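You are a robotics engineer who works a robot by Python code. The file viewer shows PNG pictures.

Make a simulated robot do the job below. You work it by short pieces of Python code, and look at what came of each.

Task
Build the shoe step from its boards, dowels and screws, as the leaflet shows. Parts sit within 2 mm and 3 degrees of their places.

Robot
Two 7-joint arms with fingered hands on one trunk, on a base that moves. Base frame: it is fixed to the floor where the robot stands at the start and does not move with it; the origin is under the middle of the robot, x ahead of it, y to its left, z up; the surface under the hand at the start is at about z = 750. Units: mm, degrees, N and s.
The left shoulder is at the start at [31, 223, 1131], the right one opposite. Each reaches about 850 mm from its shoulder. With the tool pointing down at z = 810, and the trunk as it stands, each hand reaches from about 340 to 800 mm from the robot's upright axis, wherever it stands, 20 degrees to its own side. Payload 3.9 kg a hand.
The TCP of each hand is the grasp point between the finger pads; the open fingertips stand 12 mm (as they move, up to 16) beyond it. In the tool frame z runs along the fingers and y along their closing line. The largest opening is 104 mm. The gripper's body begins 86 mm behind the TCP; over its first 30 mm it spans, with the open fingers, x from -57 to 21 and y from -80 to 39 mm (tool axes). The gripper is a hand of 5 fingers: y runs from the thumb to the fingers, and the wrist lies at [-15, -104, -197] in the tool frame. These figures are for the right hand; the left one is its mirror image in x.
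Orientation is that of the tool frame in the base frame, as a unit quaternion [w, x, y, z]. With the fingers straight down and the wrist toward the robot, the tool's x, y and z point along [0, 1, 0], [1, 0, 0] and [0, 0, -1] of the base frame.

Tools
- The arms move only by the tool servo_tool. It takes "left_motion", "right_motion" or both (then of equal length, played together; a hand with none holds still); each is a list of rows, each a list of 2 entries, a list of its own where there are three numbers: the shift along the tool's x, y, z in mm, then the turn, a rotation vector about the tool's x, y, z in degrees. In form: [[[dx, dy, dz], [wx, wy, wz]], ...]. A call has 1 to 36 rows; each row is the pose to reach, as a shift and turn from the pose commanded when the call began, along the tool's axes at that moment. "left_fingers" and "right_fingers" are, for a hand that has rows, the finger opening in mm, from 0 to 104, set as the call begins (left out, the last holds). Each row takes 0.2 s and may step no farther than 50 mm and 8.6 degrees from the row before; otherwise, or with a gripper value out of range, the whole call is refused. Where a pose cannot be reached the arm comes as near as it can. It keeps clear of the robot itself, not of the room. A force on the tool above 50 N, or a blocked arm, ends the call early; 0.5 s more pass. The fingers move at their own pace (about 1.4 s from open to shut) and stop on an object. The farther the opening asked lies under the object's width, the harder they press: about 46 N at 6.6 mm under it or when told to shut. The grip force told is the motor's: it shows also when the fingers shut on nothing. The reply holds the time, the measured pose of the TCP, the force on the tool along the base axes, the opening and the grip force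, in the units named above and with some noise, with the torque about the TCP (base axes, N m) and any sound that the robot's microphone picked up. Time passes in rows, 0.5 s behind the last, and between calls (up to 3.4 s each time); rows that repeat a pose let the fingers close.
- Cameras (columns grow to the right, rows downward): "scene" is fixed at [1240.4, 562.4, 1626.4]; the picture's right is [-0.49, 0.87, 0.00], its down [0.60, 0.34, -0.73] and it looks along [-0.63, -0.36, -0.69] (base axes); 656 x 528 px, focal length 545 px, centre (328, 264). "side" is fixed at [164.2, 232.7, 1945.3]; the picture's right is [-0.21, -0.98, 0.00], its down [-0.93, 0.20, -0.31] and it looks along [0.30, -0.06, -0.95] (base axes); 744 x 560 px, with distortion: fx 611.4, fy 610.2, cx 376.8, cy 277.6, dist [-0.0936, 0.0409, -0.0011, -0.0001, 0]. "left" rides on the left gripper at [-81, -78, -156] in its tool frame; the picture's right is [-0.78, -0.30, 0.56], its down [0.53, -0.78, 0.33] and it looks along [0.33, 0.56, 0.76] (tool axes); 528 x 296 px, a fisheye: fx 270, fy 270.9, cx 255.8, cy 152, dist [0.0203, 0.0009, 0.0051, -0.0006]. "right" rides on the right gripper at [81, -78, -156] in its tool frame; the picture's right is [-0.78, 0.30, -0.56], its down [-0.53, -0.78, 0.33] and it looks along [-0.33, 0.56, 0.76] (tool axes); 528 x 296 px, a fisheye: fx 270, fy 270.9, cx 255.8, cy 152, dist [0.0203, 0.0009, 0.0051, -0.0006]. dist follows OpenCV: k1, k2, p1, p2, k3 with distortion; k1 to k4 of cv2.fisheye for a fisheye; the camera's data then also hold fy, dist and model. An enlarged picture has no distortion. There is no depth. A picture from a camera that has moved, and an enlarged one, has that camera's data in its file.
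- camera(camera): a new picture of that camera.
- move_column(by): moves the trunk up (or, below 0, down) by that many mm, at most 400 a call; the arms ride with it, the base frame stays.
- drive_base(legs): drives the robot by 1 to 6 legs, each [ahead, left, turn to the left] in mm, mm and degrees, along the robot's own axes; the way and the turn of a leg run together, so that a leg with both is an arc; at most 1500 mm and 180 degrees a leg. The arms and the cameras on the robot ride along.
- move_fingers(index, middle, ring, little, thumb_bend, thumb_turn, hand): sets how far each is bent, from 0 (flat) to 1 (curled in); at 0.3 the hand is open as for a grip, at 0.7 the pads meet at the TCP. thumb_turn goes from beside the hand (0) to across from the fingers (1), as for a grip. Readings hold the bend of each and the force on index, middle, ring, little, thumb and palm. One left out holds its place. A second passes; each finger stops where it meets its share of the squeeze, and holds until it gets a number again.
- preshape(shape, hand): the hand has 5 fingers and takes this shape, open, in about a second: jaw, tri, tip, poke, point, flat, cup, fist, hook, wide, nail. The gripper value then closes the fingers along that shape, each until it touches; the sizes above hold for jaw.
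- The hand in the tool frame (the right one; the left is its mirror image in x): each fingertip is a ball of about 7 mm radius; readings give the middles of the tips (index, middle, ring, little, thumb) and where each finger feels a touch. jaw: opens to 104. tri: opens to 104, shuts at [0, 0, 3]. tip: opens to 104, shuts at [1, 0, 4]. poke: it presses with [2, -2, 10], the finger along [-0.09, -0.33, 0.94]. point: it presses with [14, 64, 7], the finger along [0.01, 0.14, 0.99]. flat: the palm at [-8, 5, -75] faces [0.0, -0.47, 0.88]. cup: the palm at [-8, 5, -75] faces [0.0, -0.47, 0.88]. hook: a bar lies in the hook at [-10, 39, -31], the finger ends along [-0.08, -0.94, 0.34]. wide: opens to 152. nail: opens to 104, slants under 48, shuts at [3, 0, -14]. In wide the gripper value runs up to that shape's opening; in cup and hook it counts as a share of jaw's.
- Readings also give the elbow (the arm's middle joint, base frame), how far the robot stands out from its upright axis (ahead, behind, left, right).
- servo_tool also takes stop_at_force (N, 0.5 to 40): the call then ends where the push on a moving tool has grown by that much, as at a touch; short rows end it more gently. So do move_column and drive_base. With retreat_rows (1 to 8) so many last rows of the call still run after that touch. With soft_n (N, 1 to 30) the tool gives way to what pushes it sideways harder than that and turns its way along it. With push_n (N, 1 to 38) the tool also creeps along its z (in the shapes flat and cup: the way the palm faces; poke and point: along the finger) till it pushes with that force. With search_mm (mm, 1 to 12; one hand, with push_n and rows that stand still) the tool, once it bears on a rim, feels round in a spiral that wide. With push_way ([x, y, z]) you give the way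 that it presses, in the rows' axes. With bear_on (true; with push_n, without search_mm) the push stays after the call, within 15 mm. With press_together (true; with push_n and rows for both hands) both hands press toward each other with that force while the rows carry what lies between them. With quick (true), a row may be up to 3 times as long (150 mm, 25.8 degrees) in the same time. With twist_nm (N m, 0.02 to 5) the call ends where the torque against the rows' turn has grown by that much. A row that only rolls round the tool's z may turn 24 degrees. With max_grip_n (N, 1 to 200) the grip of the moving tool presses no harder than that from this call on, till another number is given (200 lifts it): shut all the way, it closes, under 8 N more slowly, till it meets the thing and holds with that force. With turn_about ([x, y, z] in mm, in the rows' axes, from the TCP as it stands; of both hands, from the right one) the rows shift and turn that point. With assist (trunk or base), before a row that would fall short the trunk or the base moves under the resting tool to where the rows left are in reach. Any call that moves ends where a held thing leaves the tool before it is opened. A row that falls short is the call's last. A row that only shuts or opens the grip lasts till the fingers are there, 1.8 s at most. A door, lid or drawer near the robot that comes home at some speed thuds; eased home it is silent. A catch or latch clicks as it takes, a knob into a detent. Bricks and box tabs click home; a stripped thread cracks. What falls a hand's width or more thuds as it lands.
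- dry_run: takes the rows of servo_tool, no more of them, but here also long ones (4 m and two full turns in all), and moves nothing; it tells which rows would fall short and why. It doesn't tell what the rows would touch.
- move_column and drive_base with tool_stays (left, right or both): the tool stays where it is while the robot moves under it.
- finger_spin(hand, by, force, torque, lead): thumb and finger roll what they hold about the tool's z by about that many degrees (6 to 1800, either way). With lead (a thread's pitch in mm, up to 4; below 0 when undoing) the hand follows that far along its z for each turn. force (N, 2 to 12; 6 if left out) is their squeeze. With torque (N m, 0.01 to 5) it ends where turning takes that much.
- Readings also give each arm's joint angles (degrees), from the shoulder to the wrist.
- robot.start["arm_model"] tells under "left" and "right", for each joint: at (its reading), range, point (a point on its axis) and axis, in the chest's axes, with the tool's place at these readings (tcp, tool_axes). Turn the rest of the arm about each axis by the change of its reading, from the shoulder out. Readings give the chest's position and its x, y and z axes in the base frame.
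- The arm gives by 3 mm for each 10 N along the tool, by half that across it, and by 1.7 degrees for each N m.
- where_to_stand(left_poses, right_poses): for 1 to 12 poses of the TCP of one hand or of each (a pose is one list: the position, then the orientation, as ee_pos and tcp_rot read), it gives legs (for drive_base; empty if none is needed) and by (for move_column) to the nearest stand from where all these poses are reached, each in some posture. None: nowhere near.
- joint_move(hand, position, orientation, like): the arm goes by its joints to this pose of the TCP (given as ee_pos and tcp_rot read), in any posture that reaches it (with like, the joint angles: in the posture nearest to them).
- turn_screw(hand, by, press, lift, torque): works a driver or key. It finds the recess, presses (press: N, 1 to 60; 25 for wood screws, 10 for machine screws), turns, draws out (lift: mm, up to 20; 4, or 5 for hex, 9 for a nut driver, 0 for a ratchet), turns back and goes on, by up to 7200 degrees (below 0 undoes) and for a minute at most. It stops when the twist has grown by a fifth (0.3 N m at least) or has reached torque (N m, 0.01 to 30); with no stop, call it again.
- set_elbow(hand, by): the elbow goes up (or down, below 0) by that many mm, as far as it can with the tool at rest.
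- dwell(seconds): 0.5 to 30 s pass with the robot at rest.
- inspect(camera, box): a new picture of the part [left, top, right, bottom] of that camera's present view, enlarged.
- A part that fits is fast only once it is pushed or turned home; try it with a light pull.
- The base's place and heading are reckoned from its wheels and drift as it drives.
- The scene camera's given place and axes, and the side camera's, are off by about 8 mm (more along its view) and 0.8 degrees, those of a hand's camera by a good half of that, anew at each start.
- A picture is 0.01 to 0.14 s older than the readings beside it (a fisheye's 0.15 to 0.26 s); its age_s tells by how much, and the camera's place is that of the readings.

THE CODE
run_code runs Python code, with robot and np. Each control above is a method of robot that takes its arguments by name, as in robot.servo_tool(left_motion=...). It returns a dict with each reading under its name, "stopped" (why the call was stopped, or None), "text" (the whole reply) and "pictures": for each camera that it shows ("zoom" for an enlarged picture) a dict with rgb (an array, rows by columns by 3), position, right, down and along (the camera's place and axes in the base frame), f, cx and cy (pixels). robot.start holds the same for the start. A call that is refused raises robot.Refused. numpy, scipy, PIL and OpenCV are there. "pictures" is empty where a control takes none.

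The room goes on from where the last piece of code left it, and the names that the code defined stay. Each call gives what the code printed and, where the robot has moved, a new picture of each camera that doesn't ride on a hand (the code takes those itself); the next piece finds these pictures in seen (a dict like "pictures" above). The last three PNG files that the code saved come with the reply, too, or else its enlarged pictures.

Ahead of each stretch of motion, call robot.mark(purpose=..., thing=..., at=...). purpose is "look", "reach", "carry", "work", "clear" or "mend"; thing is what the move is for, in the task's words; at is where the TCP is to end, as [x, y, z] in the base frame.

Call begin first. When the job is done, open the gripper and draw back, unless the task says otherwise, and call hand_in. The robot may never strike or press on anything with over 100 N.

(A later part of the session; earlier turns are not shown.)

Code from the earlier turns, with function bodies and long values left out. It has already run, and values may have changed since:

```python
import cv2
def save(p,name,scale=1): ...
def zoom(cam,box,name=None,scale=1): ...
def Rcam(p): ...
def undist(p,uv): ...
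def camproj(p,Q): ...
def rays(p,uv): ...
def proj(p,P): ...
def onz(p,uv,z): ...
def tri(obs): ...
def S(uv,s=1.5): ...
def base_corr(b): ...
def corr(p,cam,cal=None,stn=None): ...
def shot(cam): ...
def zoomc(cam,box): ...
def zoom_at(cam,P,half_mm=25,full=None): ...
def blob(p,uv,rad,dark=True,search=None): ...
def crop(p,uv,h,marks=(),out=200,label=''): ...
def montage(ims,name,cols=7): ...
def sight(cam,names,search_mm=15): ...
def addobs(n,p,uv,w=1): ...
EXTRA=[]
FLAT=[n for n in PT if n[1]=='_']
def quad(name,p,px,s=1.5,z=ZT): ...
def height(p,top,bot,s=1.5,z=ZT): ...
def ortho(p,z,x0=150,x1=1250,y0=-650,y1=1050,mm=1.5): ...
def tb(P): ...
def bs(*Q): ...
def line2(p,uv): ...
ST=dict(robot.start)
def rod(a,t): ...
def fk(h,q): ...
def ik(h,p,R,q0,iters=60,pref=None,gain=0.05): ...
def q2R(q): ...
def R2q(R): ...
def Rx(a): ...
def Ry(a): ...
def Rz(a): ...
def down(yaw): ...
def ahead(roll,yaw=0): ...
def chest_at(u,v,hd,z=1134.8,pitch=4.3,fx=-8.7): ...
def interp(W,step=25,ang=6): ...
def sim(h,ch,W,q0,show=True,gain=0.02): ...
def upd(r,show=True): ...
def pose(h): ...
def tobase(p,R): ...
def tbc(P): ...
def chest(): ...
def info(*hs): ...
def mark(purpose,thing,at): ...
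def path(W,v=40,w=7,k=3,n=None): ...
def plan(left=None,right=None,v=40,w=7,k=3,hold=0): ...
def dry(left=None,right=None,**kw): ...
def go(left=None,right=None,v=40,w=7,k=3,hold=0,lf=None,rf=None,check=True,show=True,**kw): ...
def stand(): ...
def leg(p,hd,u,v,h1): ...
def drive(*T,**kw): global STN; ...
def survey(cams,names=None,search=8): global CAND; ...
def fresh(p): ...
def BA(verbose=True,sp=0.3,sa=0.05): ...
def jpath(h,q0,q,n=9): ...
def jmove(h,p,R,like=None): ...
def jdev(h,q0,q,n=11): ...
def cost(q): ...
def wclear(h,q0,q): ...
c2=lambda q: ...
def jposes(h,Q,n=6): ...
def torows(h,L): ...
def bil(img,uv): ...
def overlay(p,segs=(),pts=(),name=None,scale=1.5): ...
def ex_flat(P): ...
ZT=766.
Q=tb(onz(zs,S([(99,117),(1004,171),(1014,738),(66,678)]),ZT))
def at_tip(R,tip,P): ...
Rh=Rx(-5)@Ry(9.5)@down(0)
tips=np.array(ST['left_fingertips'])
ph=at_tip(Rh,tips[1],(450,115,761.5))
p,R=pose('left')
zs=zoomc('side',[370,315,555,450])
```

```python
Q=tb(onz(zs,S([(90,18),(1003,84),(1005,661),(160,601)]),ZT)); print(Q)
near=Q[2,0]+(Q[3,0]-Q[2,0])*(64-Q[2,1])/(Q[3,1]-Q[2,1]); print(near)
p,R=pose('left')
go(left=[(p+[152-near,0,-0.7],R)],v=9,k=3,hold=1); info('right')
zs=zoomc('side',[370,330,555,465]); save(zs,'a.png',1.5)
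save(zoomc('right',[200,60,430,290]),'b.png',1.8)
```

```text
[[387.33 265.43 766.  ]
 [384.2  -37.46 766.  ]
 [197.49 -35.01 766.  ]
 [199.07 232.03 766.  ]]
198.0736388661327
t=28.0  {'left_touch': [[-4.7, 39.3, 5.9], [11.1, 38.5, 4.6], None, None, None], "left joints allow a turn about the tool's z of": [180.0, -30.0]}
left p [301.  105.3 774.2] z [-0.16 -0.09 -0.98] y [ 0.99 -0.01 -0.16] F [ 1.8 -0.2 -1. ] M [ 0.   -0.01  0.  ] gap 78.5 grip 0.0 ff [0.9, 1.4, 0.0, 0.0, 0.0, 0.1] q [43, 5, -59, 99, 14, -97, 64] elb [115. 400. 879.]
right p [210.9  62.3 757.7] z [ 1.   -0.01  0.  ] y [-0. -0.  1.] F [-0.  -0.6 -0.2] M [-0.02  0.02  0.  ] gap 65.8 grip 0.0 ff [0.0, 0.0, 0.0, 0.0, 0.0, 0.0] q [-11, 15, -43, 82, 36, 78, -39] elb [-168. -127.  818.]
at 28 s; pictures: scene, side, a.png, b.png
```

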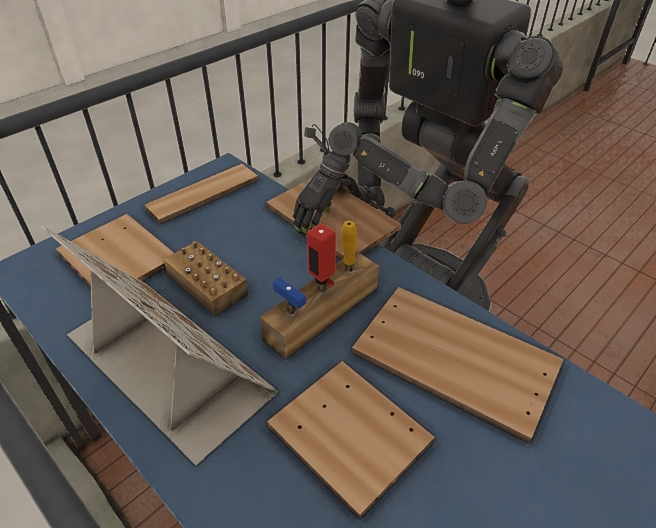

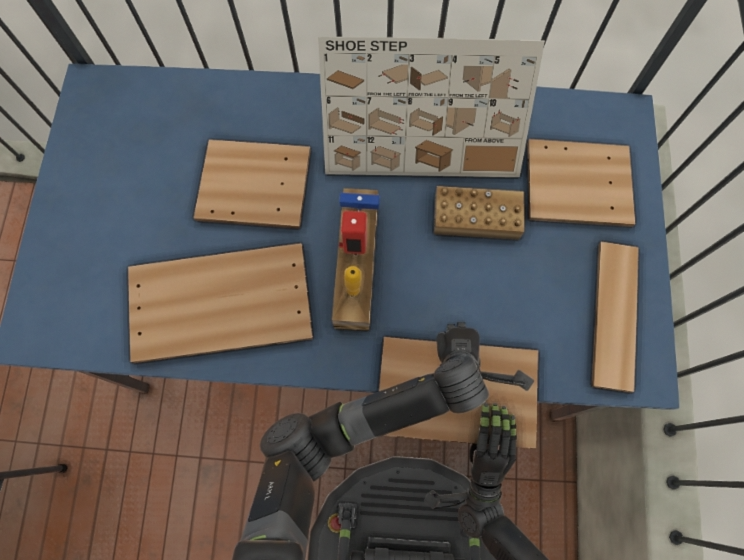

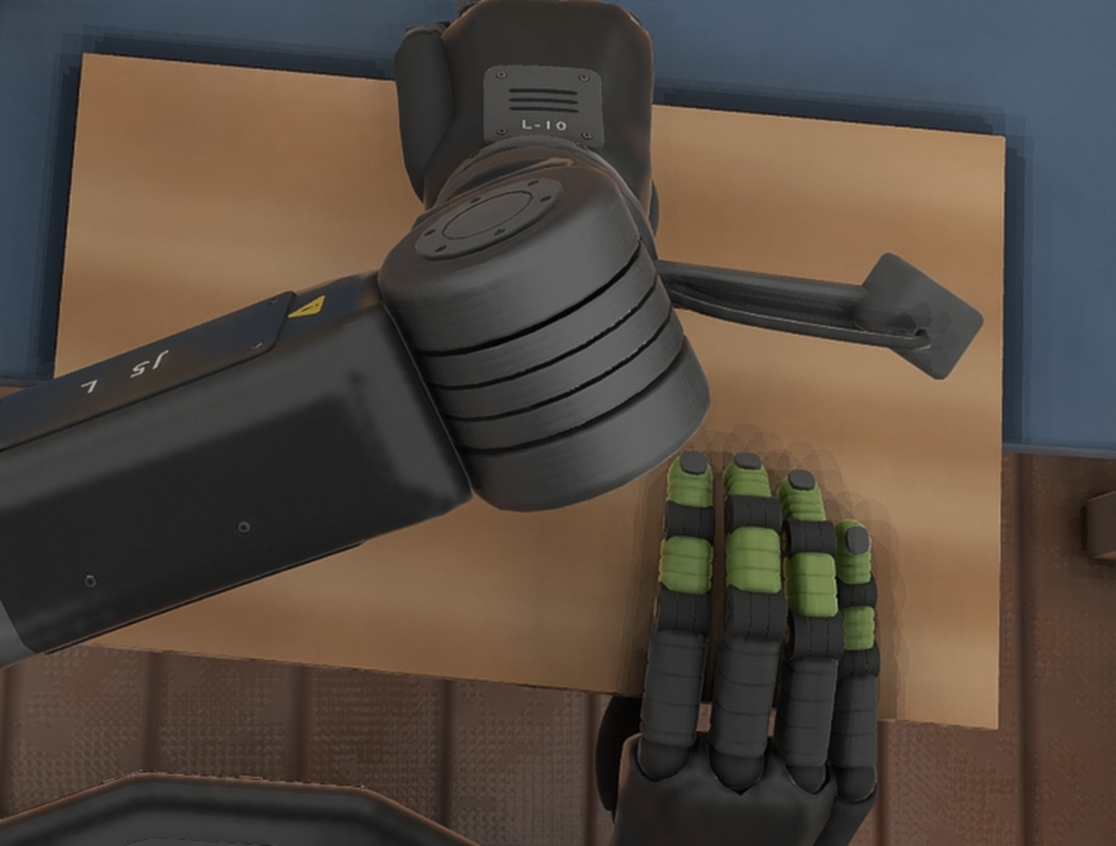

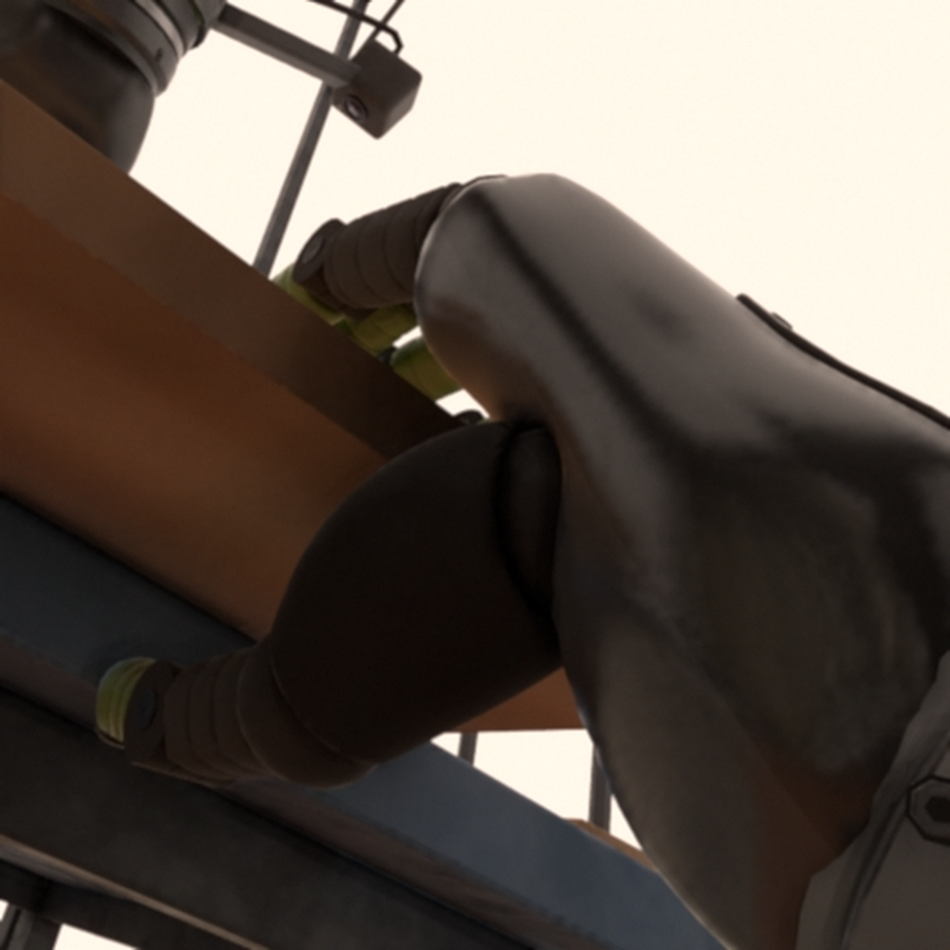

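```python
Q=tb(onz(zs,S([(84,53),(1005,136),(997,728),(130,648)]),ZT)); print(Q)
p,R=pose('right')
mark('reach','shelf board',p)
go(right=[(p+[0,0,0.01],R)],k=1,hold=5,rf=0)
print(ST['right_fingertips'],ST['right_bend']); info('left')
save(zoomc('right',[200,60,430,290]),'b.png',1.8)
```

```text
[[344.75 264.86 766.  ]
 [336.39 -37.62 766.  ]
 [149.14 -32.   766.  ]
 [156.1  239.11 766.  ]]
t=31.4  {'left_mean force': [0.63, -0.19, 0.0], 'right_mean force': [-0.36, -0.1, 1.18], 'right_touch': [[6.1, 7.5, 3.9], [-8.4, 6.1, 4.8], [-27.1, 6.7, -0.5], [-43.0, 5.6, -12.6], [0.6, -9.2, 2.6]], "right joints allow a turn about the tool's z of": [70.0, -170.0]}
right p [211.4  62.6 757.6] z [ 1.   -0.01  0.  ] y [-0.    0.01  1.  ] F [-1.1 -0.5  2.4] M [-0.33 -0.04 -0.02] gap 5.1 grip 46.1 ff [24.0, 12.9, 5.8, 4.5, 44.8, 0.0] q [-11, 16, -43, 82, 36, 78, -39] elb [-165. -129.  821.]
[[5.6, 11.1, 4.1], [-8.5, 10.7, 4.3], [-26.4, 11.3, 0.6], [-43.2, 10.3, -12.2], [0.9, -13.1, 2.8]] [0.67, 0.67, 0.67, 0.69, 0.66, 1.0]
left p [300.7 105.3 774.3] z [-0.16 -0.09 -0.98] y [ 0.99 -0.01 -0.16] F [ 0.5 -0.6 -0.2] M [ 0.    0.02 -0.02] gap 78.1 grip 0.1 ff [0.0, 0.0, 0.2, 0.0, 0.0, 0.0] q [43, 5, -59, 99, 14, -97, 64] elb [117. 399. 880.]
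at 31 s; pictures: scene, side, b.png
```

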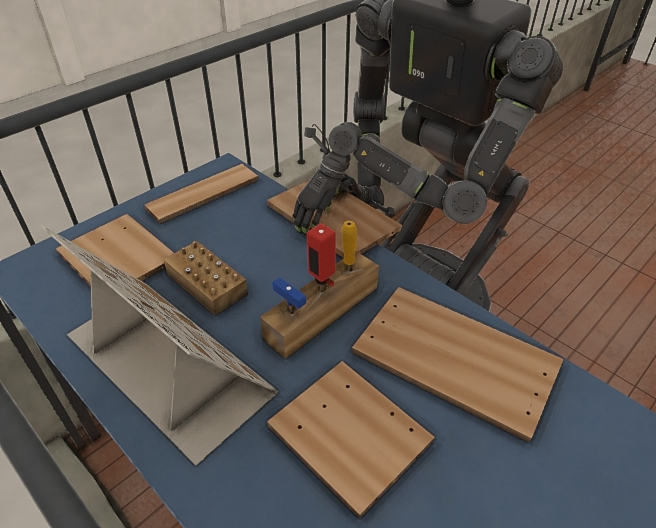

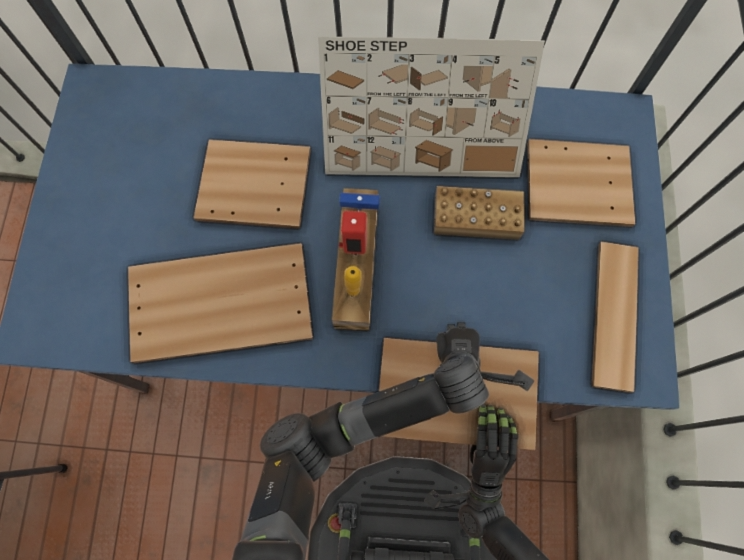

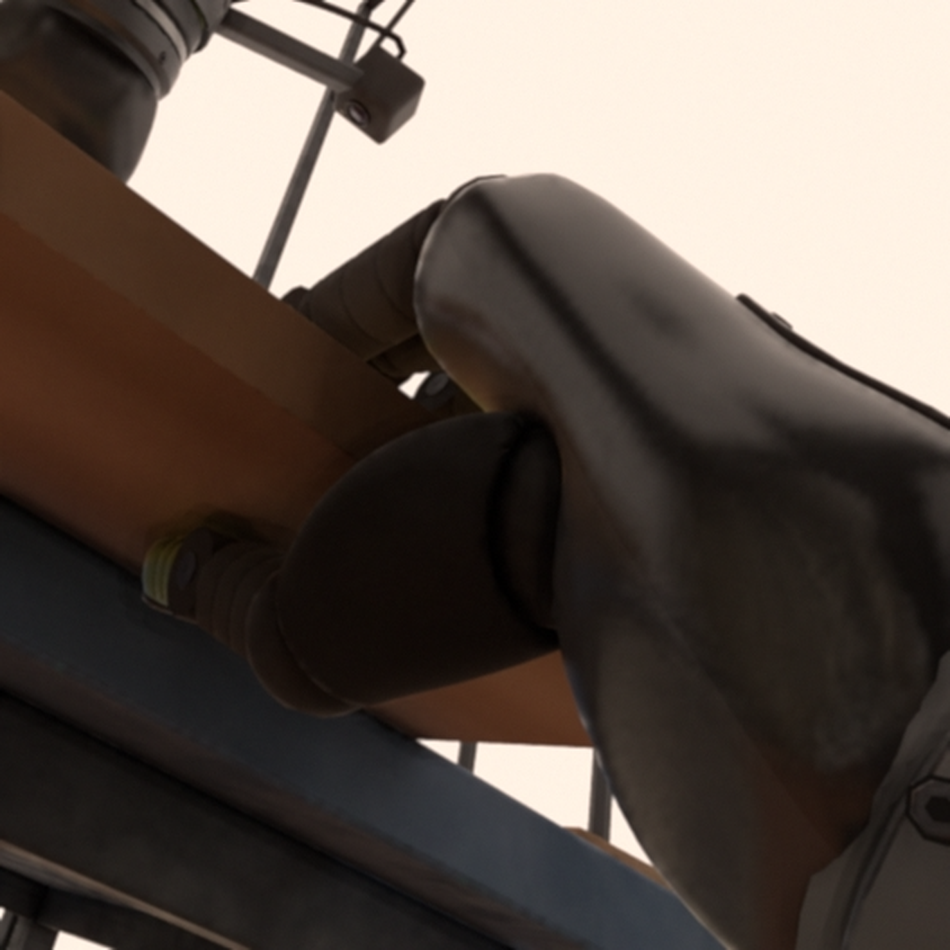

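```python
c1=chest()
qR,_=sim('right',c1,[pose('right'),((230,50,830),ahead(0)),((300,0,960),ahead(-40,8)),((300,-30,1000),ahead(-90,15))],ST['right_joint angles'],gain=0)
for (u,v,hd,zc) in [(0,150,-10,1200),(20,170,-15,1230)]:
    print('--- stand',u,v,hd,zc)
    c2=chest_at(u,v,hd,zc,3)
    W2=[((430,-60,980),ahead(-90,10)),((430,-60,952),ahead(-90,10)),((440,-70,1000),ahead(-90,10)),((480,-110,990),ahead(0)),((600,-200,920),ahead(90)),((679,-200,867),ahead(90)),((600,-180,950),ahead(90)),((480,-110,1000),ahead(0)),((430,-60,980),ahead(-90,10)),((430,-50,1000),ahead(0)),((400,80,867),ahead(90))]
    sim('right',c2,W2,qR,gain=0)
    sim('left',c2,[((500,150,1000),down(-45)),((588,11,806),down(-45)),((648,161,806),down(-45)),((560,100,1090),down(-50)),((405,-65,1062),down(-60)),((523,-44,1062),down(-60)),((498,330,950),down(0)),((498,330,1100),down(0)),((588,101,965),down(-40)),((464,-54,1280),down(-50))],ST['left_joint angles'],gain=0)
```

```text
start [-11.  15. -43.  82.  36.  78. -39.] err 0.0 0.0 elbow [-167. -129.  819.]
  [230.  50. 830.] [-13.  20. -39. 100.  40.  66. -45.] worst 0.0 maxdq 5 elbow [-179. -155.  829.] wrist [ 33.  35. 726.]
  [300.   0. 960.] [ -7.  46. -22. 125.  45.  27. -57.] worst 0.0 maxdq 6 elbow [-128. -286.  900.] wrist [ 116. -105.  890.]
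  [ 300.  -30. 1000.] [ -0.  82. -18. 132.  36.  13. -58.] worst 0.0 maxdq 6 elbow [ -85. -378. 1078.] wrist [ 136. -182. 1015.]
--- stand 0 150 -10 1200
 start [ 26.  64. -52. 119.  14.  12. -50.] err 0.0 0.0 elbow [  13. -370. 1056.]
  [430. -60. 952.] [ 23.  61. -52. 116.  13.  15. -52.] worst 0.0 maxdq 2 elbow [  11. -363. 1042.] wrist [ 254. -197.  967.]
  [ 440.  -70. 1000.] [ 31.  66. -54. 119.  15.  13. -46.] worst 0.0 maxdq 3 elbow [  19. -377. 1072.] wrist [ 264. -207. 1015.]
  [ 480. -110.  990.] [  7.  30. -32. 102.  55.  44. -34.] worst 0.0 maxdq 3 elbow [   1. -235.  911.] wrist [ 283. -125.  886.]
  [ 600. -200.  920.] [ 20.   3. -13.  81. 105.  40. -10.] worst 0.0 maxdq 5 elbow [ 100. -108.  890.] wrist [403. -96. 905.]
  [ 679. -200.  867.] [ 38.   1. -20.  43.  88.  42.  20.] worst 0.0 maxdq 12 elbow [ 192. -109.  940.] wrist [482. -96. 852.]
  [ 600. -180.  950.] [ 19.  -1. -12.  86. 107.  41. -19.] worst 0.0 maxdq 12 elbow [103. -85. 889.] wrist [403. -76. 935.]
  [ 480. -110. 1000.] [  7.  30. -30. 103.  54.  42. -35.] worst 0.0 maxdq 6 elbow [  -1. -232.  910.] wrist [ 283. -125.  896.]
  [430. -60. 980.] [ 25.  64. -52. 119.  14.  12. -49.] worst 0.0 maxdq 4 elbow [  12. -370. 1056.] wrist [ 254. -197.  995.]
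  [ 430.  -50. 1000.] [ -3.  24. -31. 112.  50.  41. -42.] worst 0.0 maxdq 3 elbow [ -42. -193.  893.] wrist [233. -65. 896.]
  [400.  80. 867.] [-10. -12. -43.  88.  71.  70.   3.] worst 0.0 maxdq 4 elbow [-48.  17. 885.] wrist [203. 184. 852.]
 start [ 57.  30. -42. 111.  51. -90.  21.] err 0.0 0.0 elbow [ 334.  470. 1036.]
  [588.  11. 806.] [ 54.   4. -55.  61.  36. -57.   9.] worst 0.0 maxdq 7 elbow [ 329.  327. 1001.] wrist [ 525.   95. 1003.]
  [648. 161. 806.] [ 54.  20. -49.  61.  52. -55. -10.] worst 0.0 maxdq 7 elbow [ 334.  415. 1011.] wrist [ 585.  245. 1003.]
  [ 560.  100. 1090.] [ 75.  19. -45.  89.  58. -91.  12.] worst 0.0 maxdq 5 elbow [ 383.  405. 1112.] wrist [ 504.  190. 1287.]
  [ 405.  -65. 1062.] [ 73.  -1. -57.  97.  50. -92.  29.] worst 0.0 maxdq 3 elbow [ 371.  288. 1096.] wrist [ 366.   33. 1259.]
  [ 523.  -44. 1062.] [ 77.   1. -52.  76.  55. -83.  10.] worst 0.0 maxdq 5 elbow [ 381.  301. 1118.] wrist [ 484.   54. 1259.]
  [498. 330. 950.] [ 42.  54. -38. 125.  37. -92.  57.] worst 0.0 maxdq 5 elbow [ 251.  593. 1049.] wrist [ 394.  345. 1147.]
  [ 498.  330. 1100.] [  65.   49.  -33.  122.   53. -112.   54.] worst 0.0 maxdq 5 elbow [ 311.  566. 1107.] wrist [ 394.  345. 1297.]
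  [588. 101. 965.] [ 64.  21. -52.  86.  47. -77.  19.] worst 0.0 maxdq 5 elbow [ 361.  417. 1058.] wrist [ 518.  180. 1162.]
  [ 464.  -54. 1280.] [ 103.   -8.  -44.   66.   60. -102.   25.] worst 0.0 maxdq 4 elbow [ 369.  252. 1268.] wrist [ 408.   36. 1477.]
--- stand 20 170 -15 1230
 start [ 29.  61. -59. 114.   9.  19. -46.] err 0.0 0.0 elbow [   3. -345. 1078.]
  [430. -60. 952.] [ 27.  59. -59. 110.   8.  22. -49.] worst 0.0 maxdq 2 elbow [   3. -337. 1063.] wrist [ 254. -197.  967.]
  [ 440.  -70. 1000.] [ 34.  63. -61. 114.   8.  19. -42.] worst 0.0 maxdq 3 elbow [   9. -351. 1092.] wrist [ 264. -207. 1015.]
  [ 480. -110.  990.] [ 11.  32. -40.  95.  53.  50. -28.] worst 0.0 maxdq 3 elbow [   4. -225.  948.] wrist [ 283. -125.  886.]
  [ 600. -200.  920.] [ 21.   6. -22.  75. 103.  41.  -0.] worst 0.0 maxdq 5 elbow [ 101. -113.  924.] wrist [403. -96. 905.]
  [ 679. -200.  867.] [ 43.  -1. -31.  30.  85.  44.  34.] worst 0.0 maxdq 16 elbow [210. -98. 987.] wrist [482. -96. 852.]
  [ 600. -180.  950.] [ 20.   3. -19.  81. 106.  41. -10.] worst 0.0 maxdq 16 elbow [100. -92. 920.] wrist [403. -76. 935.]
  [ 480. -110. 1000.] [ 10.  32. -38.  97.  52.  48. -29.] worst 0.0 maxdq 6 elbow [   1. -223.  947.] wrist [ 283. -125.  896.]
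  [430. -60. 980.] [ 29.  61. -59. 114.   8.  19. -46.] worst 0.0 maxdq 4 elbow [   2. -345. 1077.] wrist [ 254. -197.  995.]
  [ 430.  -50. 1000.] [  1.  28. -39. 106.  49.  47. -37.] worst 0.0 maxdq 3 elbow [ -39. -194.  933.] wrist [233. -65. 896.]
  [400.  80. 867.] [ -9.  -8. -48.  85.  74.  71.   8.] worst 0.0 maxdq 4 elbow [-43.  16. 909.] wrist [203. 184. 852.]
 start [ 51.  34. -43. 118.  46. -88.  27.] err 0.0 0.0 elbow [ 361.  489. 1051.]
  [588.  11. 806.] [ 50.   8. -55.  66.  32. -55.  16.] worst 0.0 maxdq 7 elbow [ 353.  345. 1012.] wrist [ 525.   95. 1003.]
  [648. 161. 806.] [ 48.  26. -50.  68.  49. -51.  -1.] worst 0.0 maxdq 7 elbow [ 357.  444. 1025.] wrist [ 585.  245. 1003.]
  [ 560.  100. 1090.] [ 70.  25. -45.  98.  56. -90.  19.] worst 0.0 maxdq 5 elbow [ 414.  426. 1120.] wrist [ 504.  190. 1287.]
  [ 405.  -65. 1062.] [ 69.   2. -59. 101.  45. -92.  34.] worst 0.0 maxdq 3 elbow [ 400.  292. 1106.] wrist [ 366.   33. 1259.]
  [ 523.  -44. 1062.] [ 73.   6. -54.  83.  52. -83.  16.] worst 0.0 maxdq 4 elbow [ 412.  316. 1124.] wrist [ 484.   54. 1259.]
  [498. 330. 950.] [ 34.  60. -39. 131.  33. -89.  67.] worst 0.0 maxdq 5 elbow [ 279.  619. 1086.] wrist [ 394.  345. 1147.]
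  [ 498.  330. 1100.] [  57.   56.  -31.  131.   54. -112.   62.] worst 0.0 maxdq 4 elbow [ 337.  591. 1129.] wrist [ 394.  345. 1297.]
  [588. 101. 965.] [ 59.  26. -53.  94.  43. -76.  26.] worst 0.0 maxdq 5 elbow [ 388.  438. 1069.] wrist [ 518.  180. 1162.]
  [ 464.  -54. 1280.] [  98.   -4.  -46.   77.   58. -104.   32.] worst 0.0 maxdq 4 elbow [ 409.  257. 1270.] wrist [ 408.   36. 1477.]
at 31 s; pictures: none, as the robot has not moved
```

```python
zy=zoomc('side',[330,250,380,310]); zy2=zoomc('scene',[320,205,380,275])
montage([cv2.resize(zy['rgb'],(656,528)),zy2['rgb']],'a.png',2)
def segd(a,b,c,d):
    s=np.linspace(0,1,13)[:,None]; P=np.array(a)+s*(np.array(b)-np.array(a)); c=np.array(c,float); e=np.array(d)-c
    t=np.clip((P-c)@e/max(e@e,1e-9),0,1); return np.linalg.norm(P-c-t[:,None]*e,axis=1).min()
OBST={'sdrv':((412,330,822),(412,330,948),16),'drv':((498,330,822),(498,330,960),29),'key':((584,298,878),(584,358,878),15),'rack':((385,330,785),(605,330,785),48),
      'handrail':((-900,-405,1010),(1000,-405,1010),24),'block':((618,40,770),(618,130,770),55)}
def links(h,p,R,P):
    sx=1 if h=='right' else -1; T=lambda v:p+R@np.array([v[0]*sx,v[1],v[2]])
    return {'upper':(P[1],P[3],58),'elbow':(P[3],P[3],72),'fore':(P[3],P[5],50),'wrist':(P[5],P[6],56),'hand':(P[6],T((-15,10,-80)),42),'cam':(T((81,-78,-156)),P[6],22)}
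def clear(h,p,R,P,skip=()):
    out=[]
    for ln,(a_,b_,r) in links(h,p,R,P).items():
        for on,(c,d,r2) in OBST.items():
            if on not in skip: out.append((segd(a_,b_,c,d)-r-r2,ln,on))
        Q=np.linspace(a_,b_,7)
        out.append((np.hypot(np.maximum(0,237-Q[:,0]),np.maximum(0,Q[:,2]-750)).min()-r,ln,'table'))
        out.append(((np.hypot(Q[:,1]+397,np.maximum(0,Q[:,2]-1010))).min()-r,ln,'balusters'))
        A0=np.array([712,750.]); e=np.array([155,268.]); t=np.clip((Q[:,[0,2]]-A0)@e/(e@e),0,1); dv=np.maximum(0,np.maximum(-8-Q[:,1],Q[:,1]-412))
        out.append((np.hypot(np.linalg.norm(Q[:,[0,2]]-A0-t[:,None]*e,axis=1),dv).min()-r,ln,'leaflet'))
    m=min(out); return round(float(m[0])),m[1],m[2]
def swivel(h,ch,q,dz):
    c,Rc=ch; t,R,P,A=fk(h,q); z0=(Rc@P[3])[2]; q=np.array(q,float)
    for i in range(60):
        t1,R1,P,A=fk(h,q); dzn=z0+dz-(Rc@P[3])[2]
        if abs(dzn)<2: break
        J=np.r_[np.cross(A,t1-P).T/200,A.T]; n=np.linalg.svd(J)[2][-1]; g=(np.cross(A[:3],P[3]-P[:3])@Rc[2])@n[:3]
        if abs(g)<15: break
        q=ik(h,t,R,q+np.clip(np.degrees(dzn/g),-4,4)*n,9,gain=0)[0]
    return q
def sim(h,ch,W,q0,show=True,gain=0,skip=(),step=40,ang=8):
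    c,Rc=ch; q,e,ea,P=ik(h,(np.array(W[0][0])-c)@Rc,Rc.T@W[0][1],q0,30,gain=gain); worst=e; log=[]; cm=(999,)
    for p,R,key in interp(W,step,ang):
        q1,e,ea,P=ik(h,(p-c)@Rc,Rc.T@R,q,6,gain=gain); dq=np.abs(q1-q).max(); q=q1; worst=max(worst,e+3*ea); Pw=c+P@Rc.T; cl=clear(h,p,R,Pw,skip); cm=min(cm,cl); log.append((p,R,q,Pw,dq,cl,e+3*ea))
        if key:
            if show: print(' ',p.round(0),q.round(0).astype(int),'err %.1f'%worst,'elbow',Pw[3].round(0),'clear',cm)
            worst=0; cm=(999,)
    return q,log
qL,_=sim('left',c1,[pose('left'),((340,150,900),down(-10)),((400,200,1060),down(-25))],ST['left_joint angles'])
qR0=np.array(ST['right_joint angles'])
qR,_=sim('right',c1,[pose('right'),((230,60,830),ahead(0)),((300,60,960),ahead(-35,0))],qR0)
for (u,v,hd,zc,sv) in [(0,190,-15,1230,0),(20,200,-20,1250,10)]:
    print('--- stand',u,v,hd,zc)
    c2=chest_at(u,v,hd,zc,3); M=lambda p,R:(c2[0]+c2[1]@c1[1].T@(np.array(p)-c1[0]),c2[1]@c1[1].T@R)
    W2=[M((300,60,960),ahead(-35,0)),((430,sv,980),ahead(-90,-5)),((430,sv,952),ahead(-90,-5)),((440,sv,1000),ahead(-90,-5)),((480,-110,990),ahead(0)),((600,-200,920),ahead(90)),((679,-200,867),ahead(90)),((600,-180,950),ahead(90)),((480,-110,1000),ahead(0)),((430,sv,980),ahead(-90,-5))]
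    sim('right',c2,W2,qR)
    for up in (0,80):
        print('elbow up',up); W=[M((400,200,1060),down(-25)),((588,71,900),down(-45)),((588,71,806),down(-45)),((570,100,1090),down(-50)),((405,sv,1062),down(-60)),((523,sv,1062),down(-60)),((498,330,1100),down(0)),((498,330,950),down(0)),((498,330,1100),down(0)),((588,101,965),down(-40)),((464,sv,1280),down(-50))]
        sim('left',c2,W,swivel('left',c2,qL,up),skip=())
```

```text
[340. 150. 900.] [  55    9  -54  109   22 -104   52] err 0.0 elbow [163. 428. 937.] clear (91, 'hand', 'table')
  [ 400.  200. 1060.] [  75   11  -38   97   44 -106   28] err 0.0 elbow [ 212.  444. 1040.] clear (118, 'hand', 'sdrv')
  [230.  60. 830.] [-13  19 -40  99  39  66 -45] err 0.0 elbow [-178. -148.  827.] clear (68, 'hand', 'table')
  [300.  60. 960.] [ -8  23 -25 126  44  18 -75] err 0.0 elbow [-148. -173.  829.] clear (91, 'hand', 'table')
--- stand 0 190 -15 1230
  [430.   0. 980.] [ 10  40 -38 121  31  -7 -85] err 0.0 elbow [ -36. -240.  973.] clear (73, 'elbow', 'handrail')
  [430.   0. 952.] [  9  40 -41 116  30  -2 -86] err 0.0 elbow [ -38. -239.  972.] clear (75, 'elbow', 'handrail')
  [ 440.    0. 1000.] [ 12  39 -37 122  32 -11 -84] err 0.0 elbow [ -23. -241.  973.] clear (72, 'elbow', 'handrail')
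  [ 480. -110.  990.] [ 19  36 -48  91  60  54 -28] err 0.0 elbow [  11. -230.  968.] clear (43, 'elbow', 'handrail')
  [ 600. -200.  920.] [ 28  11 -29  69 108  44   5] err 0.0 elbow [ 103. -126.  942.] clear (63, 'wrist', 'table')
  [ 679. -200.  867.] [ 56  -6 -44   5  84  45  54] err 42.9 elbow [ 244.  -57. 1046.] clear (60, 'hand', 'table')
  [ 600. -180.  950.] [ 53  -8 -45   5  84  65  55] err 106.4 elbow [ 236.  -43. 1033.] clear (39, 'wrist', 'table')
  [ 480. -110. 1000.] [ 46   3 -75   5  63 107  12] err 146.3 elbow [193. -93. 993.] clear (-33, 'wrist', 'table')
  [430.   0. 980.] [  48    5 -109    5   52  104  -59] err 256.0 elbow [ 188. -101.  991.] clear (-33, 'wrist', 'table')
elbow up 0
  [588.  71. 900.] [ 53  14 -47  77  36 -69  12] err 0.0 elbow [ 350.  394. 1030.] clear (33, 'elbow', 'sdrv')
  [588.  71. 806.] [ 47  12 -49  67  33 -56   8] err 0.0 elbow [ 328.  386. 1005.] clear (-3, 'fore', 'sdrv')
  [ 570.  100. 1090.] [ 68  17 -39  89  50 -92  11] err 0.0 elbow [ 393.  403. 1110.] clear (9, 'fore', 'sdrv')
  [ 405.    0. 1062.] [ 63   5 -50 106  43 -98  27] err 0.0 elbow [ 371.  337. 1073.] clear (44, 'elbow', 'sdrv')
  [ 523.    0. 1062.] [ 68   6 -46  83  48 -87  10] err 0.0 elbow [ 386.  339. 1104.] clear (51, 'elbow', 'sdrv')
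  [ 498.  330. 1100.] [  60   51  -35  127   50 -112   61] err 0.0 elbow [ 335.  588. 1126.] clear (66, 'elbow', 'sdrv')
  [498. 330. 950.] [ 39  55 -42 126  32 -91  66] err 0.0 elbow [ 279.  616. 1075.] clear (1, 'hand', 'drv')
  [ 498.  330. 1100.] [  60   51  -35  127   50 -112   61] err 0.0 elbow [ 335.  588. 1126.] clear (38, 'hand', 'drv')
  [588. 101. 965.] [ 62  22 -54  86  43 -74  24] err 0.0 elbow [ 377.  434. 1078.] clear (82, 'elbow', 'sdrv')
  [ 464.    0. 1280.] [  97    1  -45   79   60 -105   30] err 0.0 elbow [ 400.  306. 1265.] clear (87, 'elbow', 'sdrv')
elbow up 80
  [588.  71. 900.] [ 67  22 -72  77  50 -57  26] err 0.0 elbow [ 387.  426. 1097.] clear (69, 'fore', 'drv')
  [588.  71. 806.] [ 60  18 -75  67  46 -46  23] err 0.0 elbow [ 369.  409. 1060.] clear (20, 'hand', 'block')
  [ 570.  100. 1090.] [ 83  28 -65  89  67 -76  21] err 0.0 elbow [ 408.  454. 1185.] clear (35, 'fore', 'drv')
  [ 405.    0. 1062.] [ 81  15 -71 106  58 -80  41] err 0.0 elbow [ 409.  383. 1166.] clear (130, 'elbow', 'drv')
  [ 523.    0. 1062.] [ 82  15 -69  83  65 -72  19] err 0.0 elbow [ 411.  380. 1176.] clear (133, 'elbow', 'drv')
  [ 498.  330. 1100.] [ 80  61 -60 127  59 -99  71] err 0.0 elbow [ 324.  623. 1199.] clear (146, 'elbow', 'drv')
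  [498. 330. 950.] [ 62  63 -71 126  38 -82  78] err 0.0 elbow [ 301.  634. 1148.] clear (1, 'hand', 'drv')
  [ 498.  330. 1100.] [ 80  61 -60 127  59 -99  71] err 0.0 elbow [ 324.  623. 1199.] clear (38, 'hand', 'drv')
  [588. 101. 965.] [ 73  28 -72  86  53 -65  33] err 0.0 elbow [ 396.  456. 1133.] clear (114, 'fore', 'drv')
  [ 464.    0. 1280.] [106   8 -60  79  74 -94  35] err 0.0 elbow [ 400.  342. 1310.] clear (136, 'fore', 'drv')
--- stand 20 200 -20 1250
  [430.  10. 980.] [ 14  40 -47 118  28  -3 -83] err 0.0 elbow [ -37. -229.  995.] clear (80, 'elbow', 'handrail')
  [430.  10. 952.] [ 14  40 -49 113  27   2 -84] err 0.0 elbow [ -38. -227.  993.] clear (83, 'elbow', 'handrail')
  [ 440.   10. 1000.] [ 16  40 -46 119  29  -7 -82] err 0.0 elbow [ -26. -231.  996.] clear (79, 'elbow', 'handrail')
  [ 480. -110.  990.] [ 23  34 -54  86  58  57 -24] err 0.0 elbow [  13. -217.  988.] clear (57, 'elbow', 'handrail')
  [ 600. -200.  920.] [ 30  11 -36  64 105  44  12] err 0.0 elbow [ 107. -120.  966.] clear (63, 'wrist', 'table')
  [ 679. -200.  867.] [ 54  -7 -49   5  85  45  55] err 27.2 elbow [ 236.  -59. 1055.] clear (60, 'hand', 'table')
  [ 600. -180.  950.] [ 52 -10 -50   5  84  62  57] err 94.7 elbow [ 231.  -39. 1046.] clear (47, 'wrist', 'table')
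  [ 480. -110. 1000.] [ 45   2 -79   5  63 106  13] err 131.4 elbow [ 186.  -86. 1007.] clear (-22, 'wrist', 'table')
  [430.  10. 980.] [  46    2 -112    5   52  103  -61] err 242.9 elbow [ 181.  -86. 1003.] clear (-26, 'wrist', 'table')
elbow up 0
  [588.  71. 900.] [ 47  19 -46  85  33 -70  17] err 0.0 elbow [ 373.  410. 1033.] clear (35, 'elbow', 'sdrv')
  [588.  71. 806.] [ 42  17 -48  74  29 -56  15] err 0.0 elbow [ 350.  403. 1008.] clear (-6, 'fore', 'sdrv')
  [ 570.  100. 1090.] [ 63  23 -38  98  48 -93  17] err 0.0 elbow [ 422.  416. 1108.] clear (9, 'fore', 'sdrv')
  [ 405.   10. 1062.] [ 58  10 -50 114  41 -99  32] err 0.0 elbow [ 398.  345. 1074.] clear (39, 'elbow', 'sdrv')
  [ 523.   10. 1062.] [ 63  13 -45  93  46 -88  15] err 0.0 elbow [ 415.  356. 1100.] clear (47, 'elbow', 'sdrv')
  [ 498.  330. 1100.] [  54   59  -32  135   52 -112   69] err 0.0 elbow [ 359.  606. 1146.] clear (65, 'elbow', 'drv')
  [498. 330. 950.] [ 31  62 -41 132  29 -90  74] err 0.0 elbow [ 307.  633. 1106.] clear (1, 'hand', 'drv')
  [ 498.  330. 1100.] [  53   58  -31  135   51 -112   69] err 0.0 elbow [ 359.  605. 1145.] clear (38, 'hand', 'drv')
  [588. 101. 965.] [ 57  29 -53  94  40 -75  30] err 0.0 elbow [ 405.  449. 1083.] clear (83, 'fore', 'drv')
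  [ 464.   10. 1280.] [  93    7  -45   91   60 -109   37] err 0.0 elbow [ 441.  310. 1262.] clear (93, 'elbow', 'drv')
elbow up 80
  [588.  71. 900.] [ 64  28 -73  85  45 -58  34] err 0.0 elbow [ 419.  439. 1107.] clear (68, 'fore', 'drv')
  [588.  71. 806.] [ 57  24 -76  74  39 -46  33] err 0.0 elbow [ 400.  423. 1069.] clear (15, 'fore', 'drv')
  [ 570.  100. 1090.] [ 80  35 -65  98  64 -76  29] err 0.0 elbow [ 441.  468. 1194.] clear (32, 'fore', 'drv')
  [ 405.   10. 1062.] [ 78  21 -72 114  54 -82  47] err 0.0 elbow [ 444.  388. 1173.] clear (126, 'elbow', 'drv')
  [ 523.   10. 1062.] [ 79  23 -69  93  62 -72  27] err 0.0 elbow [ 447.  399. 1182.] clear (130, 'elbow', 'drv')
  [ 498.  330. 1100.] [ 76  69 -59 135  59 -99  78] err 0.0 elbow [ 352.  634. 1218.] clear (146, 'hand', 'drv')
  [498. 330. 950.] [ 57  69 -72 132  33 -83  86] err 0.0 elbow [ 334.  641. 1173.] clear (1, 'hand', 'drv')
  [ 498.  330. 1100.] [ 76  69 -59 135  59 -99  78] err 0.0 elbow [ 352.  634. 1218.] clear (38, 'hand', 'drv')
  [588. 101. 965.] [ 70  34 -73  94  48 -65  41] err 0.0 elbow [ 428.  469. 1143.] clear (115, 'fore', 'drv')
  [ 464.   10. 1280.] [103  14 -60  91  73 -96  42] err 0.0 elbow [ 443.  352. 1313.] clear (138, 'fore', 'drv')
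at 31 s; pictures: a.png
```

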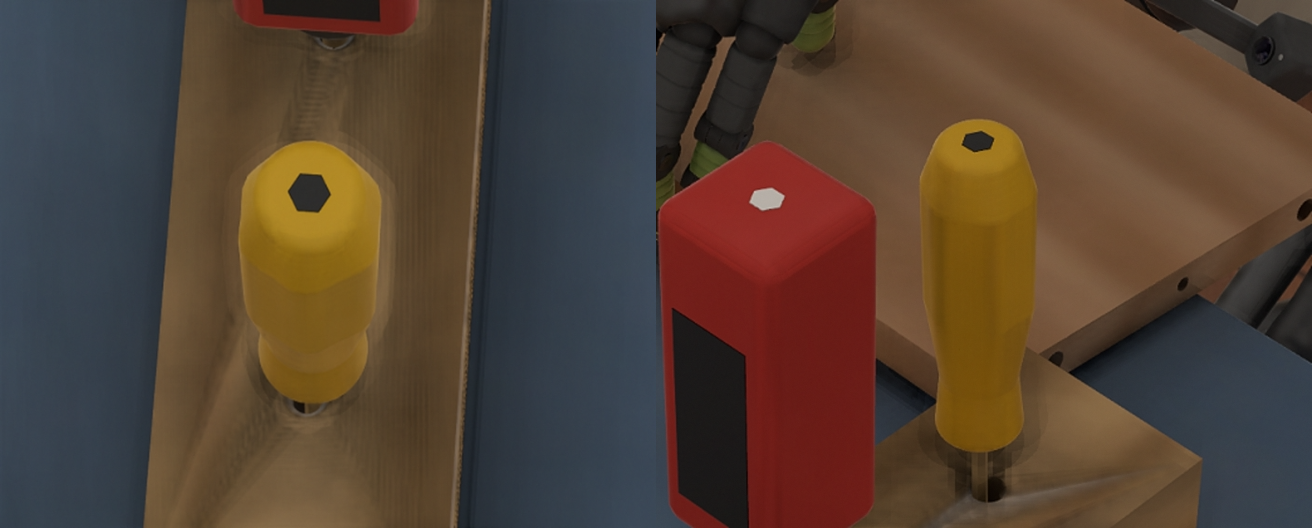

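```python
X,e=tri([(zy,(309*744/656,193*564/528)),(zy2,(977-656,141))]); print(tb(X),e); OBST['sdrv']=((412,330,822),(412,330,tb(X)[2]-12),16)
for (u,v,hd,zc,sv) in [(10,140,-8,1210,10)]:
    print('--- stand',u,v,hd,zc)
    c2=chest_at(u,v,hd,zc,3); M=lambda p,R:(c2[0]+c2[1]@c1[1].T@(np.array(p)-c1[0]),c2[1]@c1[1].T@R)
    print(M((300,60,960),ahead(-35,0))[0],M((400,200,1060),down(-25))[0])
    for yw in (0,10):
        W2=[M((300,60,960),ahead(-35,0)),((430,sv,980),ahead(-90,yw)),((430,sv,952),ahead(-90,yw)),((440,sv,1000),ahead(-90,yw)),((480,-90,990),ahead(0)),((600,-200,920),ahead(90)),((679,-200,867),ahead(90)),((600,-180,950),ahead(90)),((480,-90,1000),ahead(0)),((430,sv,980),ahead(-90,yw))]
        sim('right',c2,W2,qR)
    for up in (0,70):
        print('elbow up',up); W=[M((400,200,1060),down(-25)),((588,41,900),down(-45)),((588,41,806),down(-45)),((570,100,1090),down(-50)),((405,sv,1062),down(-60)),((523,sv,1062),down(-60)),((498,330,1040),down(0)),((498,330,950),down(0)),((498,330,1040),down(0)),((588,101,965),down(-40)),((464,sv,1280),down(-50))]
        sim('left',c2,W,swivel('left',c2,qL,up),skip=('block',))
```

```text
[416.25 325.4  945.72] [0.06, 0.06]
--- stand 10 140 -8 1210
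[ 424.45  -26.56 1044.87] [ 540.48   98.75 1147.01]
  [430.  10. 980.] [  1  35 -30 129  29 -15 -89] err 0.0 elbow [ -10. -266.  934.] clear (59, 'elbow', 'balusters')
  [430.  10. 952.] [  0  36 -33 125  29  -9 -91] err 0.0 elbow [ -14. -268.  936.] clear (57, 'elbow', 'balusters')
  [ 440.   10. 1000.] [  4  35 -29 130  30 -19 -88] err 0.0 elbow [   5. -264.  932.] clear (59, 'elbow', 'balusters')
  [480. -90. 990.] [  7  32 -37 103  59  50 -42] err 0.0 elbow [  20. -251.  925.] clear (30, 'elbow', 'handrail')
  [ 600. -200.  920.] [ 18   9 -20  84 108  47  -6] err 0.0 elbow [ 104. -145.  899.] clear (63, 'wrist', 'table')
  [ 679. -200.  867.] [ 35   5 -25  48  94  46  18] err 0.0 elbow [ 193. -128.  940.] clear (46, 'wrist', 'table')
  [ 600. -180.  950.] [ 18   6 -18  89 110  48 -15] err 0.0 elbow [ 106. -125.  897.] clear (74, 'wrist', 'table')
  [ 480.  -90. 1000.] [  6  32 -36 105  60  48 -43] err 0.0 elbow [  18. -249.  924.] clear (76, 'elbow', 'balusters')
  [430.  10. 980.] [  0  34 -29 129  33 -16 -94] err 0.0 elbow [ -13. -260.  931.] clear (28, 'elbow', 'handrail')
  [430.  10. 980.] [ 17  52 -47 125  31  -1 -77] err 0.0 elbow [  38. -340. 1003.] clear (-31, 'elbow', 'handrail')
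  [430.  10. 952.] [ 16  51 -50 121  30   3 -78] err 0.0 elbow [  37. -336.  998.] clear (-26, 'elbow', 'handrail')
  [ 440.   10. 1000.] [ 20  52 -47 126  33  -4 -76] err 0.0 elbow [  51. -342. 1008.] clear (-33, 'elbow', 'handrail')
  [480. -90. 990.] [  8  33 -39 103  61  51 -43] err 0.0 elbow [  24. -256.  928.] clear (-31, 'elbow', 'handrail')
  [ 600. -200.  920.] [ 18  11 -21  84 109  49  -6] err 0.0 elbow [ 105. -152.  901.] clear (63, 'wrist', 'table')
  [ 679. -200.  867.] [ 35   5 -27  48  96  47  19] err 0.0 elbow [ 194. -132.  941.] clear (46, 'wrist', 'table')
  [ 600. -180.  950.] [ 18   7 -20  89 111  50 -14] err 0.0 elbow [ 108. -134.  898.] clear (74, 'wrist', 'table')
  [ 480.  -90. 1000.] [  7  33 -38 105  62  50 -44] err 0.0 elbow [  22. -256.  928.] clear (69, 'elbow', 'balusters')
  [430.  10. 980.] [ 17  52 -47 125  32  -1 -78] err 0.0 elbow [  38. -340. 1003.] clear (-31, 'elbow', 'handrail')
elbow up 0
  [588.  41. 900.] [ 56   9 -49  76  38 -71   9] err 0.0 elbow [ 341.  354. 1021.] clear (27, 'elbow', 'sdrv')
  [588.  41. 806.] [ 50   7 -51  67  35 -58   5] err 0.0 elbow [319. 348. 992.] clear (17, 'fore', 'sdrv')
  [ 570.  100. 1090.] [ 71  15 -40  88  54 -93   8] err 0.0 elbow [ 380.  388. 1101.] clear (23, 'fore', 'sdrv')
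  [ 405.   10. 1062.] [  64    6  -49  111   50 -100   25] err 0.0 elbow [ 364.  336. 1060.] clear (47, 'elbow', 'sdrv')
  [ 523.   10. 1062.] [ 69   6 -46  87  53 -89   7] err 0.0 elbow [ 377.  335. 1089.] clear (54, 'elbow', 'sdrv')
  [ 498.  330. 1040.] [  47   45  -26  126   42 -108   49] err 0.0 elbow [ 280.  555. 1050.] clear (66, 'elbow', 'sdrv')
  [498. 330. 950.] [ 34  47 -29 125  32 -95  50] err 0.0 elbow [ 235.  569. 1018.] clear (1, 'hand', 'drv')
  [ 498.  330. 1040.] [  47   45  -26  126   42 -108   48] err 0.0 elbow [ 280.  554. 1050.] clear (31, 'hand', 'drv')
  [588. 101. 965.] [ 59  17 -46  88  42 -80  15] err 0.0 elbow [ 351.  402. 1041.] clear (55, 'elbow', 'sdrv')
  [ 464.   10. 1280.] [  95   -3  -37   82   59 -111   25] err 0.0 elbow [ 390.  284. 1238.] clear (59, 'elbow', 'sdrv')
elbow up 70
  [588.  41. 900.] [ 68  16 -70  76  51 -60  21] err 0.0 elbow [ 371.  386. 1077.] clear (69, 'fore', 'drv')
  [588.  41. 806.] [ 61  13 -73  67  47 -49  18] err 0.0 elbow [ 353.  372. 1039.] clear (34, 'fore', 'sdrv')
  [ 570.  100. 1090.] [ 83  25 -61  88  69 -79  16] err 0.0 elbow [ 387.  436. 1166.] clear (43, 'fore', 'drv')
  [ 405.   10. 1062.] [ 80  16 -67 111  62 -83  36] err 0.0 elbow [ 392.  387. 1145.] clear (119, 'elbow', 'drv')
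  [ 523.   10. 1062.] [ 82  15 -65  87  68 -75  15] err 0.0 elbow [ 394.  378. 1154.] clear (121, 'elbow', 'drv')
  [ 498.  330. 1040.] [ 71  61 -58 126  55 -91  64] err 0.0 elbow [ 273.  610. 1154.] clear (90, 'hand', 'drv')
  [498. 330. 950.] [ 61  62 -64 125  42 -81  68] err 0.0 elbow [ 257.  614. 1124.] clear (1, 'hand', 'drv')
  [ 498.  330. 1040.] [ 71  61 -58 126  55 -91  64] err 0.0 elbow [ 273.  610. 1154.] clear (31, 'hand', 'drv')
  [588. 101. 965.] [ 73  26 -69  88  55 -67  26] err 0.0 elbow [ 373.  441. 1110.] clear (81, 'hand', 'drv')
  [ 464.   10. 1280.] [106   8 -56  82  77 -96  31] err 0.0 elbow [ 388.  339. 1293.] clear (126, 'fore', 'drv')
at 31 s; pictures: none, as the robot has not moved
```

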